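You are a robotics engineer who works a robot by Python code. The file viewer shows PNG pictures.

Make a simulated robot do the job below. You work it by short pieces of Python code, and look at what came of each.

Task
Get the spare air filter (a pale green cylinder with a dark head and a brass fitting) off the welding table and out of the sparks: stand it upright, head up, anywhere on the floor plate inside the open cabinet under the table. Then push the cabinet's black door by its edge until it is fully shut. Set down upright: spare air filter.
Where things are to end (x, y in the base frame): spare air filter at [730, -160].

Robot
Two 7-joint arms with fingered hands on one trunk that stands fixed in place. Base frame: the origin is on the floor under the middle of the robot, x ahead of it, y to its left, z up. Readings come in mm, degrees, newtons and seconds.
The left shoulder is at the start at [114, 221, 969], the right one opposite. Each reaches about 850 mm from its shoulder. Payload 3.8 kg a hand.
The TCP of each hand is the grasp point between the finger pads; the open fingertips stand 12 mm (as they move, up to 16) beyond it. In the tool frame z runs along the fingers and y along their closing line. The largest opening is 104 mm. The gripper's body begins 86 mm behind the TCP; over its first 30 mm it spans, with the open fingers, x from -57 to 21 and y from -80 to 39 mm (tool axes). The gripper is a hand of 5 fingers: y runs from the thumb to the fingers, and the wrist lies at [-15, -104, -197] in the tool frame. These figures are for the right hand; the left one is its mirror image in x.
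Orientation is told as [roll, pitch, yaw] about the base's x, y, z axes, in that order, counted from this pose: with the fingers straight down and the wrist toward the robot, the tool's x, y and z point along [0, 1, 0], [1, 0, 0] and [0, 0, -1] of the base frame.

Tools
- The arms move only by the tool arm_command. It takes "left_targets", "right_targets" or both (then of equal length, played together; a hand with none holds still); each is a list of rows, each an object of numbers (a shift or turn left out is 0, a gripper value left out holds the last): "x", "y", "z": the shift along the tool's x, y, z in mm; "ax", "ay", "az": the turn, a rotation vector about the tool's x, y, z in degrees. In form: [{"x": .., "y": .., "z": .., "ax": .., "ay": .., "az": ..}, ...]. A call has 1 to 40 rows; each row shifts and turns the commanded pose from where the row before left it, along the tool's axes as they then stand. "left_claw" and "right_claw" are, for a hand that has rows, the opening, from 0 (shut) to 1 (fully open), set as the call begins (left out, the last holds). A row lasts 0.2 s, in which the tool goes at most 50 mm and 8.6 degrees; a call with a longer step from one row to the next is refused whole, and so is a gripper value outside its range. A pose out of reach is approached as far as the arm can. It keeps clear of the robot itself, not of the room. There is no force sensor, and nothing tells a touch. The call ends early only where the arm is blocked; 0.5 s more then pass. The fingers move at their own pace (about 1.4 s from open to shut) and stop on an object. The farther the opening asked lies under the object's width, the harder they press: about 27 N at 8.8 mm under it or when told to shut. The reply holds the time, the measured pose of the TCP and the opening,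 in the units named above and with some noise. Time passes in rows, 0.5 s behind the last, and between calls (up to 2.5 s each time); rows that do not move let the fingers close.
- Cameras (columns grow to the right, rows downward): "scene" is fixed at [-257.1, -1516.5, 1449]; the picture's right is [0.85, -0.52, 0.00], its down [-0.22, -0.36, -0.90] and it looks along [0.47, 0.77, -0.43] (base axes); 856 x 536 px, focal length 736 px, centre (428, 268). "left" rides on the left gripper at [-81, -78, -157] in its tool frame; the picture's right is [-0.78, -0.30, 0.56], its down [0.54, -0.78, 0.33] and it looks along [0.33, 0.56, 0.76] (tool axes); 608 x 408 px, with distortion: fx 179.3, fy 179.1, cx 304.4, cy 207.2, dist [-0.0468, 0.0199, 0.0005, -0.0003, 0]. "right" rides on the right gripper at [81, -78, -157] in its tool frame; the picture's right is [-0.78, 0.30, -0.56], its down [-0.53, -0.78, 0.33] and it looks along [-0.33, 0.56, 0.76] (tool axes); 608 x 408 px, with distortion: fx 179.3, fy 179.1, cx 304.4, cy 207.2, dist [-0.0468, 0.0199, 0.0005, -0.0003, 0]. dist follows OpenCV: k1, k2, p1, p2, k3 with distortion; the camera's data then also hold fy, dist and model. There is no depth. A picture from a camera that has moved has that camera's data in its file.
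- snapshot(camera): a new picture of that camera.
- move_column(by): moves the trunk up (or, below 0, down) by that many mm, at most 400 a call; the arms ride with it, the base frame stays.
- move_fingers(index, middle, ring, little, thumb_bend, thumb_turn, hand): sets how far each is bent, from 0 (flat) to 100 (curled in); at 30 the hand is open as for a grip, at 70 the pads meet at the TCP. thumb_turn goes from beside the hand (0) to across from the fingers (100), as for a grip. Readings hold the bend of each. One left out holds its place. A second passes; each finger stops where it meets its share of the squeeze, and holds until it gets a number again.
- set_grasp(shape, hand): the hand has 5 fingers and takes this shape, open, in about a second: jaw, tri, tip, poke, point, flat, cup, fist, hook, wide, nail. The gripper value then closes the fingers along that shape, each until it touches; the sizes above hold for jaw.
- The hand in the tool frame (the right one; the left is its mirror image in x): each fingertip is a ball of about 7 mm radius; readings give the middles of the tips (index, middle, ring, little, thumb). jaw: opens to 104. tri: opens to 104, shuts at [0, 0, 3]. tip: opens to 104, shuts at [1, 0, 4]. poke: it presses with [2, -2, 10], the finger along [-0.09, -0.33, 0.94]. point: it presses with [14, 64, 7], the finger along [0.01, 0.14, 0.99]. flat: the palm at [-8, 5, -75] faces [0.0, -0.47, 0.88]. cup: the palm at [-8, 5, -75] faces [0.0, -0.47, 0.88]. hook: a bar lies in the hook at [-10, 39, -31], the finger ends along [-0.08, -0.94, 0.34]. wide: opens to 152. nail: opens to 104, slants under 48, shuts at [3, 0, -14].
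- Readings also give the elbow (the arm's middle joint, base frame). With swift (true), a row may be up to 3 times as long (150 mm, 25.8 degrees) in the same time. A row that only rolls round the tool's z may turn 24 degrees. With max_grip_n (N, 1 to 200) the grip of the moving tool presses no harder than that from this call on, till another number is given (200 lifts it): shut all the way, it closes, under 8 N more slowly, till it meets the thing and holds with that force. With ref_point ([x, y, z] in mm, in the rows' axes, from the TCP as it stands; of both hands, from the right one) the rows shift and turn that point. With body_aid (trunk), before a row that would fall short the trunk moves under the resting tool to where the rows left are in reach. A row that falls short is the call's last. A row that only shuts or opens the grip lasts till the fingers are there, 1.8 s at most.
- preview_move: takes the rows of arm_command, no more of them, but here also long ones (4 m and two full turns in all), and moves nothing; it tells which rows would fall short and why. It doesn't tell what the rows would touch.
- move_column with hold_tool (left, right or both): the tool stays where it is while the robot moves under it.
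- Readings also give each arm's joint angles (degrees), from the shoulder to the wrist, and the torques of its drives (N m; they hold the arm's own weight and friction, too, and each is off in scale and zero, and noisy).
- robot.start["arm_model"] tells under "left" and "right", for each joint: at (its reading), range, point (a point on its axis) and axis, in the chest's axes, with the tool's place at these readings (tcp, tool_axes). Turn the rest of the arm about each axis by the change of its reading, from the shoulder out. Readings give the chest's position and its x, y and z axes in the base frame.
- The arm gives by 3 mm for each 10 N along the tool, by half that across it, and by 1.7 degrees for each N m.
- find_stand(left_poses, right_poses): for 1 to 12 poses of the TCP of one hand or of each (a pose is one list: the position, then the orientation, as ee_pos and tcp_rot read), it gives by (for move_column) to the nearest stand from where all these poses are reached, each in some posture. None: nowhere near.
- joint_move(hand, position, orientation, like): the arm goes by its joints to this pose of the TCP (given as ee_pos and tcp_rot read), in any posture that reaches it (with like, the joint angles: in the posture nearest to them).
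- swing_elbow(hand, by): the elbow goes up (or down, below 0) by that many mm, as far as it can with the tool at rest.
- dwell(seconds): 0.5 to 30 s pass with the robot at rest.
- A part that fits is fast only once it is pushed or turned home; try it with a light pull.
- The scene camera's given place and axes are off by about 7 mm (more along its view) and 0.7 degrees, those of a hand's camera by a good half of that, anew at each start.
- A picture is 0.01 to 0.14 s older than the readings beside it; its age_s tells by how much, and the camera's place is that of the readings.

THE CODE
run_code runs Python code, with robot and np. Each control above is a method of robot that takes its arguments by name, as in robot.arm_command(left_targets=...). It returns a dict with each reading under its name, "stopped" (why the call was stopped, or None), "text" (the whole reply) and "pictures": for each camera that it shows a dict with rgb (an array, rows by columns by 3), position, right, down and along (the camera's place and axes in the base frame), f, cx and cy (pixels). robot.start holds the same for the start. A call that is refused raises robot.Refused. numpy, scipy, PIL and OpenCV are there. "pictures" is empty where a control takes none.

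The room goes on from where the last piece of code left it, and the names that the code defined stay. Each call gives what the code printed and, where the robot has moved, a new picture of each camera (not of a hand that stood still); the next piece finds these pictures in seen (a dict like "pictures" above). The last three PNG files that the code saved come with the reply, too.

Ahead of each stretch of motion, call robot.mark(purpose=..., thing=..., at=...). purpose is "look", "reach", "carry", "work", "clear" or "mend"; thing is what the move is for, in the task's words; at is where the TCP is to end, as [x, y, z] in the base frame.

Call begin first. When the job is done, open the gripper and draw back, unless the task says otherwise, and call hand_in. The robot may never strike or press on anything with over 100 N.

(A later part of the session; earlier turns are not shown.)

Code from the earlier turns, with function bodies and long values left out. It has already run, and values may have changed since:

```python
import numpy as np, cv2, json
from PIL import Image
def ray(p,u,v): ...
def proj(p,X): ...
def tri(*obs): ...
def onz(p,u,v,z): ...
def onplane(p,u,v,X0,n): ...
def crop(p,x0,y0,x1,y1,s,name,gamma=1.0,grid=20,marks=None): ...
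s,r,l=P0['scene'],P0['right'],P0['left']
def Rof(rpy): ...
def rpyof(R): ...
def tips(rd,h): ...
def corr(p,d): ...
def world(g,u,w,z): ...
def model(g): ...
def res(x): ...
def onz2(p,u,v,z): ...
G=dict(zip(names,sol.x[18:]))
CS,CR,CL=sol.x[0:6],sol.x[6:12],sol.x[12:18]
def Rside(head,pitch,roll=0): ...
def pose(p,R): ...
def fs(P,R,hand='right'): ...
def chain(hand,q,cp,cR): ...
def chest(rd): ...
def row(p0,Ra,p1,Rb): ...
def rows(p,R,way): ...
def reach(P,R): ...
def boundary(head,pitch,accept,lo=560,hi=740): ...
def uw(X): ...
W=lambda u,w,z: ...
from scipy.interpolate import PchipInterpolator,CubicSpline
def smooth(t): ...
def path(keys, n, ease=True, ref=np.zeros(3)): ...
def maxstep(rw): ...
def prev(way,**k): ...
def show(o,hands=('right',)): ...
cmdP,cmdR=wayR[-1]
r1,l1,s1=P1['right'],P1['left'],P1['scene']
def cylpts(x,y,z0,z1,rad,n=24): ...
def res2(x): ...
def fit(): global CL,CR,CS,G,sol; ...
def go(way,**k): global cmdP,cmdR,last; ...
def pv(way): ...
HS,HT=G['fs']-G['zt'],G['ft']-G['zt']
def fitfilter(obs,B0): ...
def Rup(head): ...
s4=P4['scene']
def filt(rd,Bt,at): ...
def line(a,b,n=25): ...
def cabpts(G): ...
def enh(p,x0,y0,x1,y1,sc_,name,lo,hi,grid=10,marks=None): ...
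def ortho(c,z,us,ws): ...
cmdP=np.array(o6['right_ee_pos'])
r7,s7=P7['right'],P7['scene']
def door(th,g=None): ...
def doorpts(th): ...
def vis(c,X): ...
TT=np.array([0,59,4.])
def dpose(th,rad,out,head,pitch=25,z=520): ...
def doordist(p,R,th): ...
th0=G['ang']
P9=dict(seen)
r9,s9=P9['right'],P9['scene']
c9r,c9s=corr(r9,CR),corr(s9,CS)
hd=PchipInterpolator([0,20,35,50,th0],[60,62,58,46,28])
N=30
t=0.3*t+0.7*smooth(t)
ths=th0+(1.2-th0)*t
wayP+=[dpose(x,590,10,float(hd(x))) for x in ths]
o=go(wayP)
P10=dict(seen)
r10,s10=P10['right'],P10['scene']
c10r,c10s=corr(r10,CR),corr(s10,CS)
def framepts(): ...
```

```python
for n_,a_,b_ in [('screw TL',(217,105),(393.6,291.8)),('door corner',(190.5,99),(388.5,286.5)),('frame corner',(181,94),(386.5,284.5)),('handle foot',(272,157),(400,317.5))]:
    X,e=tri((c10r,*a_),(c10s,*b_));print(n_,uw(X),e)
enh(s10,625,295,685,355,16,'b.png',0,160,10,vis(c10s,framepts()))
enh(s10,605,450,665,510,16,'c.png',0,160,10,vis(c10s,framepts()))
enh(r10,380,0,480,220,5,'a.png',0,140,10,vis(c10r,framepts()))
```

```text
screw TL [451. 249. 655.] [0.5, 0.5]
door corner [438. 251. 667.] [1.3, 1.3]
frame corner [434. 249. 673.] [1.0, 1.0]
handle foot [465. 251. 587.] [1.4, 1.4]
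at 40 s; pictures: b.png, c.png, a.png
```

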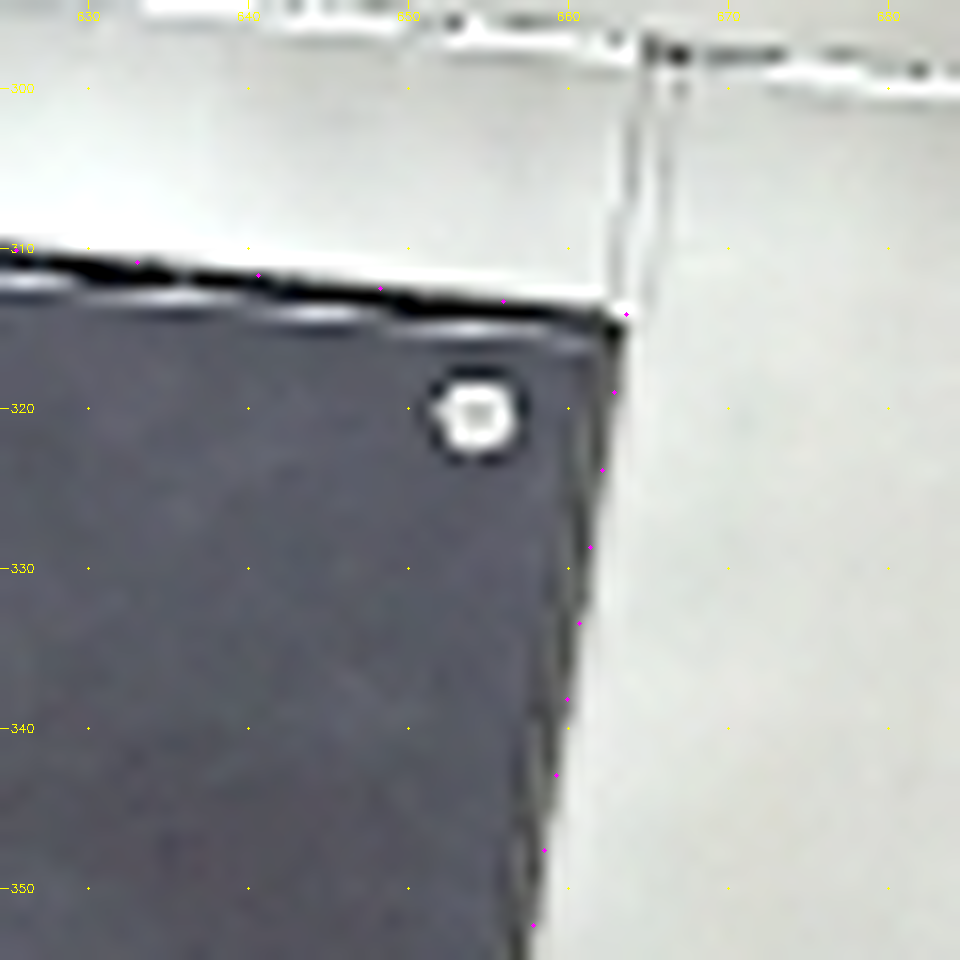

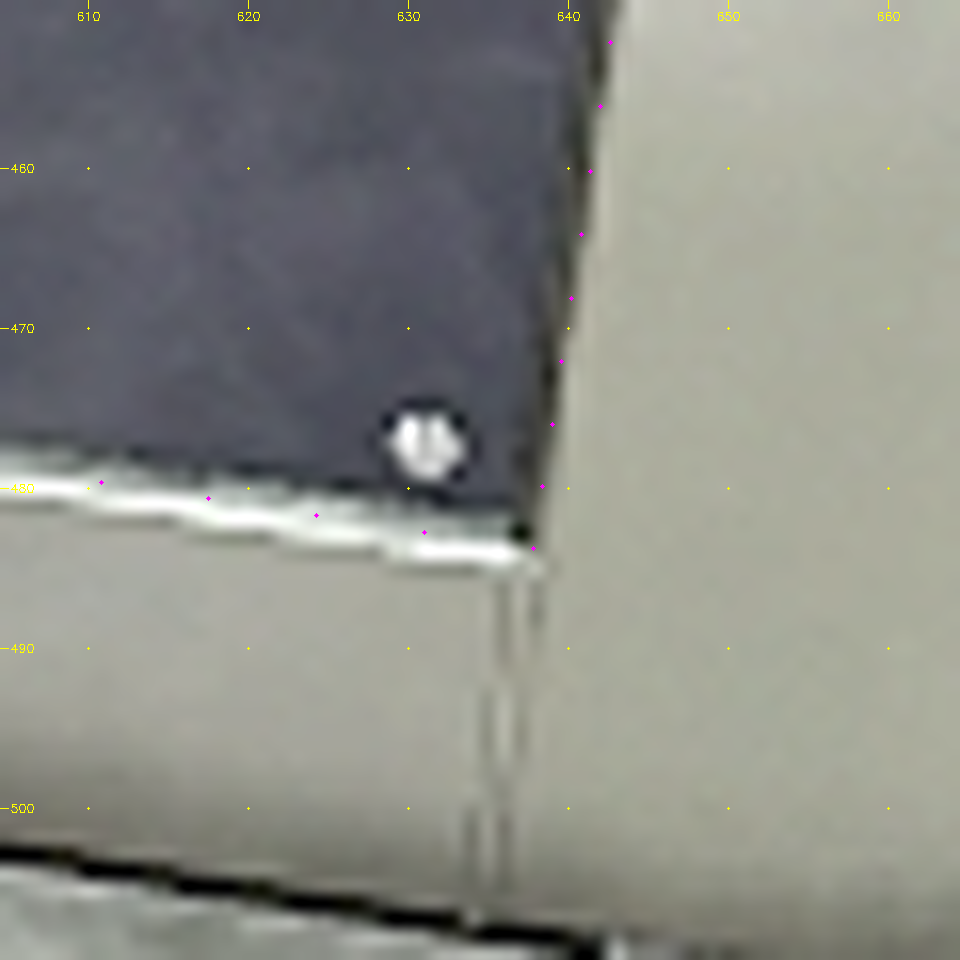

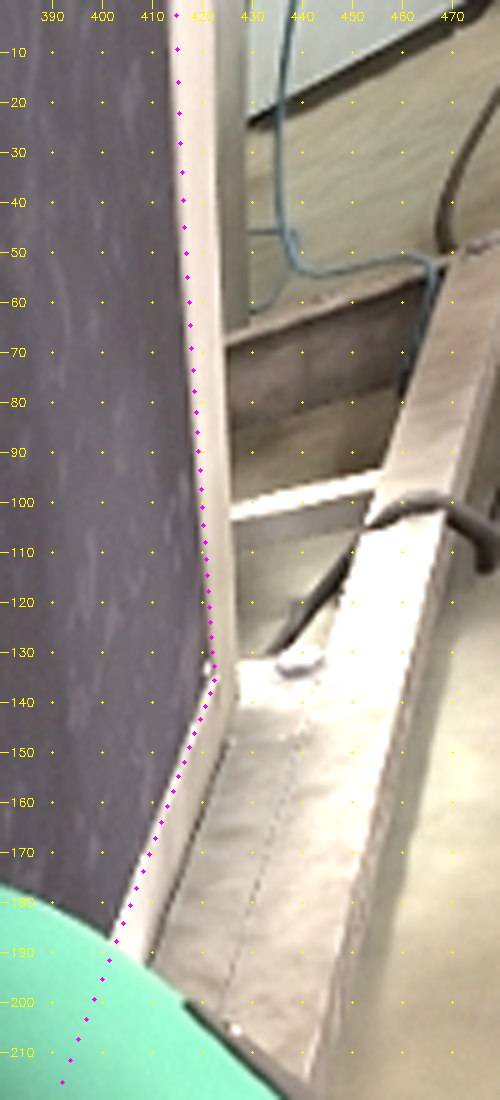

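```python
nw=W(0,1,0)
way=[(cmdP+nw*k,cmdR) for k in (6,12,17,20)];pv(way)
robot.mark(purpose='work',thing="cabinet's black door",at=[float(v) for v in way[-1][0].round()])
o=go(way);o11=o;print([uw(x) for x in tips(o,'right')])
```

```text
4 (np.float64(6.0), np.float64(0.0)) every row is in reach
stopped None t 43.5
  right ee_pos [447.8, -129.2, 522.8]
  right tcp_rot [64.8, 0.1, -29.8]
  right grip_width 97.0
  right bend [30.0, 30.0, 30.0, 31.0, 35.0, 97.0]
  right joint angles [-19.8, 30.4, -5.8, 134.8, -11.8, -10.2, 101.5]
  right joint torques [1.09, 1.71, 0.22, 6.6, -0.21, 1.16, 0.04]
  right elbow [-23.8, -363.5, 685.6]
  chest [119.1, 0.1, 886.5] [[0.8559, -0.0001, -0.5171], [0.0002, 1.0, 0.0002], [0.5171, -0.0003, 0.8559]] [0.0, 456.0]
  err [-0.3 -0.5  1.1] [-0.1  0.2 -0.1]
[array([463., 244., 527.]), array([466., 239., 511.]), array([469., 229., 498.]), array([472., 205., 492.]), array([350., 209., 523.])]
at 44 s; pictures: scene, right
```

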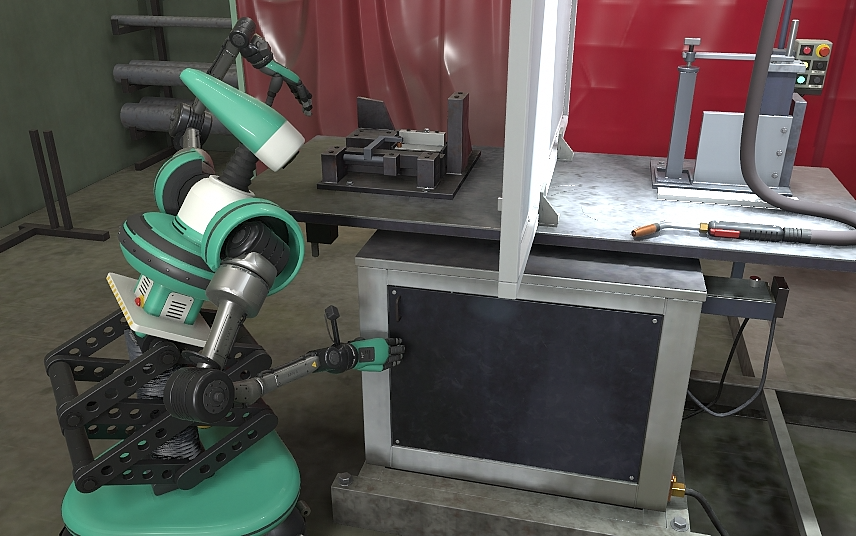

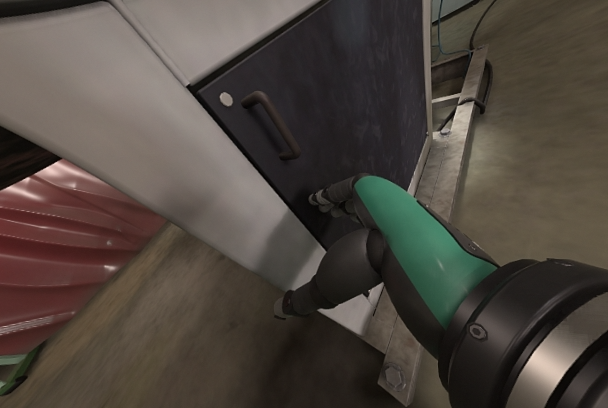

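```python
P11=dict(seen)
Pe=W(470,125,530)
way=path([(cmdP,cmdR),(cmdP-nw*45+W(12,0,0),cmdR),(Pe,cmdR)],6);pv(way)
print([uw(p+R@TT) for p,R in way])
robot.mark(purpose='clear',thing="cabinet's black door",at=[float(v) for v in Pe.round()])
o=go(way);o12=o
```

```text
6 (np.float64(24.8), np.float64(0.0)) every row is in reach
[array([467., 230., 520.]), array([472., 209., 520.]), array([483., 187., 521.]), array([499., 168., 523.]), array([515., 153., 526.]), array([526., 144., 528.])]
stopped None t 47.1
  right ee_pos [421.0, -243.1, 530.5]
  right tcp_rot [64.8, 0.3, -29.6]
  right grip_width 97.6
  right bend [30.0, 30.0, 30.0, 31.0, 35.0, 97.0]
  right joint angles [-38.6, 40.4, 18.3, 132.0, -1.4, 6.8, 108.5]
  right joint torques [-0.4, 2.24, 2.55, 4.66, -0.06, 1.07, 0.01]
  right elbow [-40.7, -420.4, 765.4]
  chest [119.4, 0.3, 886.4] [[0.8558, 0.0, -0.5173], [0.0, 1.0, 0.0], [0.5173, 0.0, 0.8558]] [0.0, 456.0]
  err [-0.4 -0.4  0.5] [-0.   0.4  0.1]
at 47 s; pictures: scene, right
```

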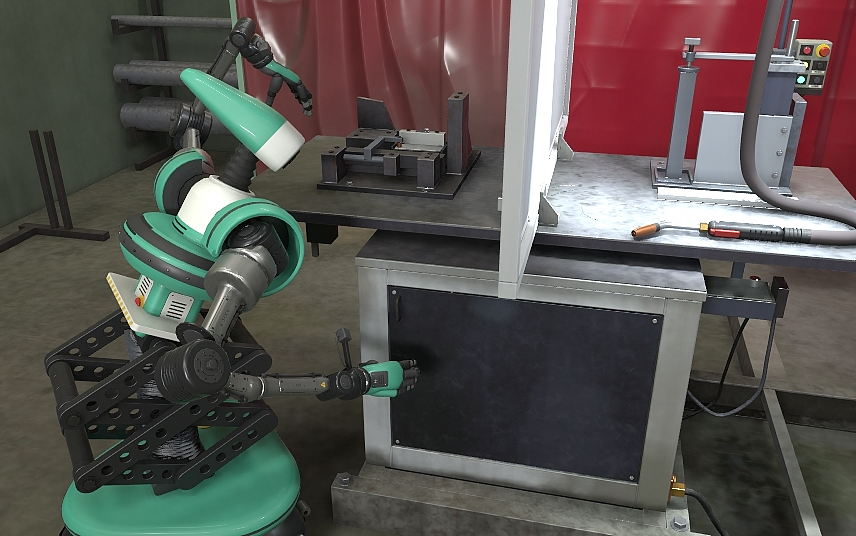

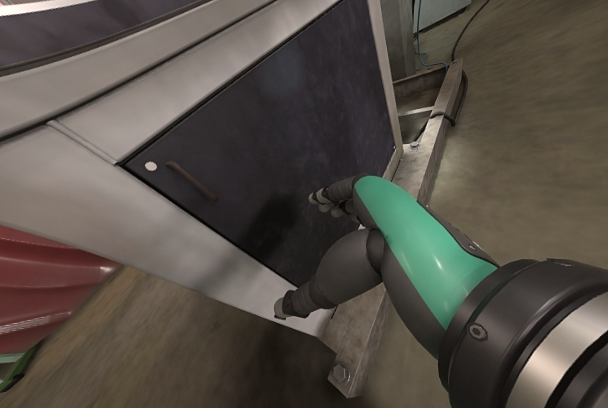

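```python
def cen(p,u,v):
    im=p['rgb'][v-4:v+5,u-4:u+5].astype(float).mean(2);w=np.clip(im-100,0,None);Y,X=np.mgrid[v-4:v+5,u-4:u+5]
    return round((w*X).sum()/w.sum(),2),round((w*Y).sum()/w.sum(),2)
for p in (s10,P11['scene'],seen['scene']): print(cen(p,394,292),cen(p,397,440))
D=np.abs(seen['scene']['rgb'].astype(float)-s['rgb'].astype(float)).mean(2)
Image.fromarray(np.clip(D*4,0,255).astype(np.uint8)).save('d.png')
```

```text
(np.float64(393.84), np.float64(291.72)) (np.float64(397.06), np.float64(440.88))
(np.float64(393.86), np.float64(291.71)) (np.float64(397.01), np.float64(440.8))
(np.float64(393.84), np.float64(291.73)) (np.float64(396.99), np.float64(440.81))
at 47 s; pictures: d.png
```

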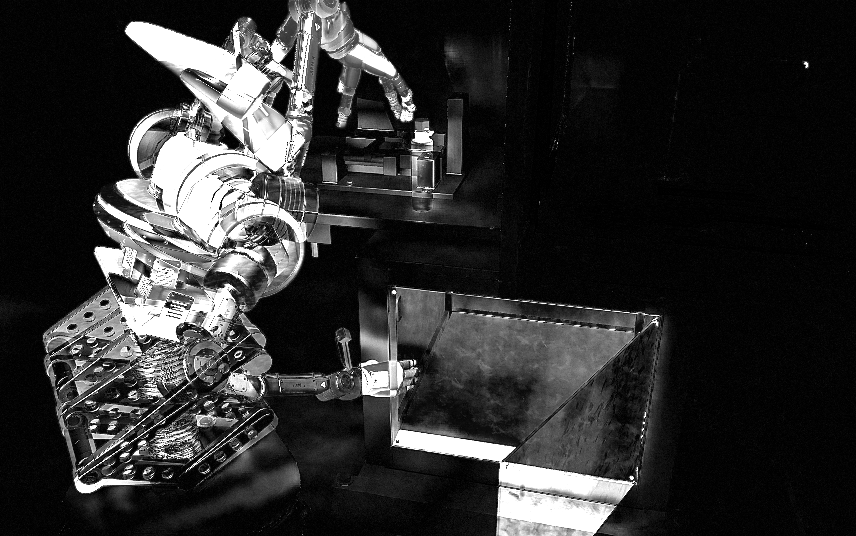

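```python
ims=[p['rgb'][35:95,785:840] for p in (s,s1,s4,s7,s9,s10,seen['scene'])]
Image.fromarray(cv2.resize(np.hstack(ims),None,fx=4,fy=4,interpolation=cv2.INTER_CUBIC)).save('d.png')
```

```text
at 47 s; pictures: d.png
```

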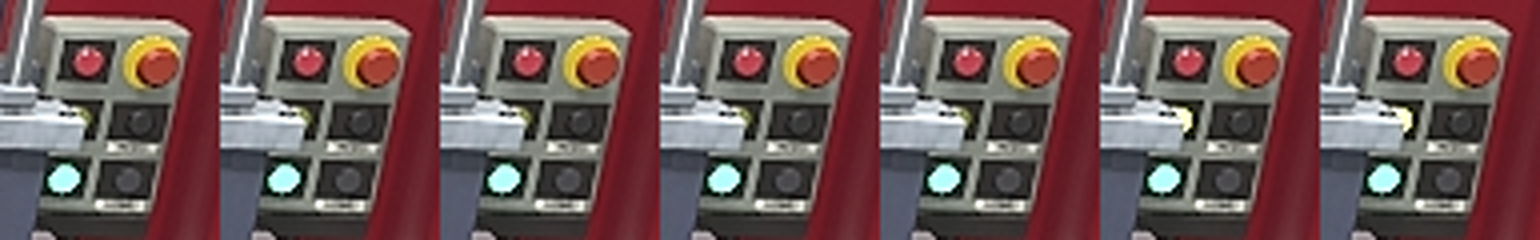

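Request:
hand_in()

```text
Handed in.
```

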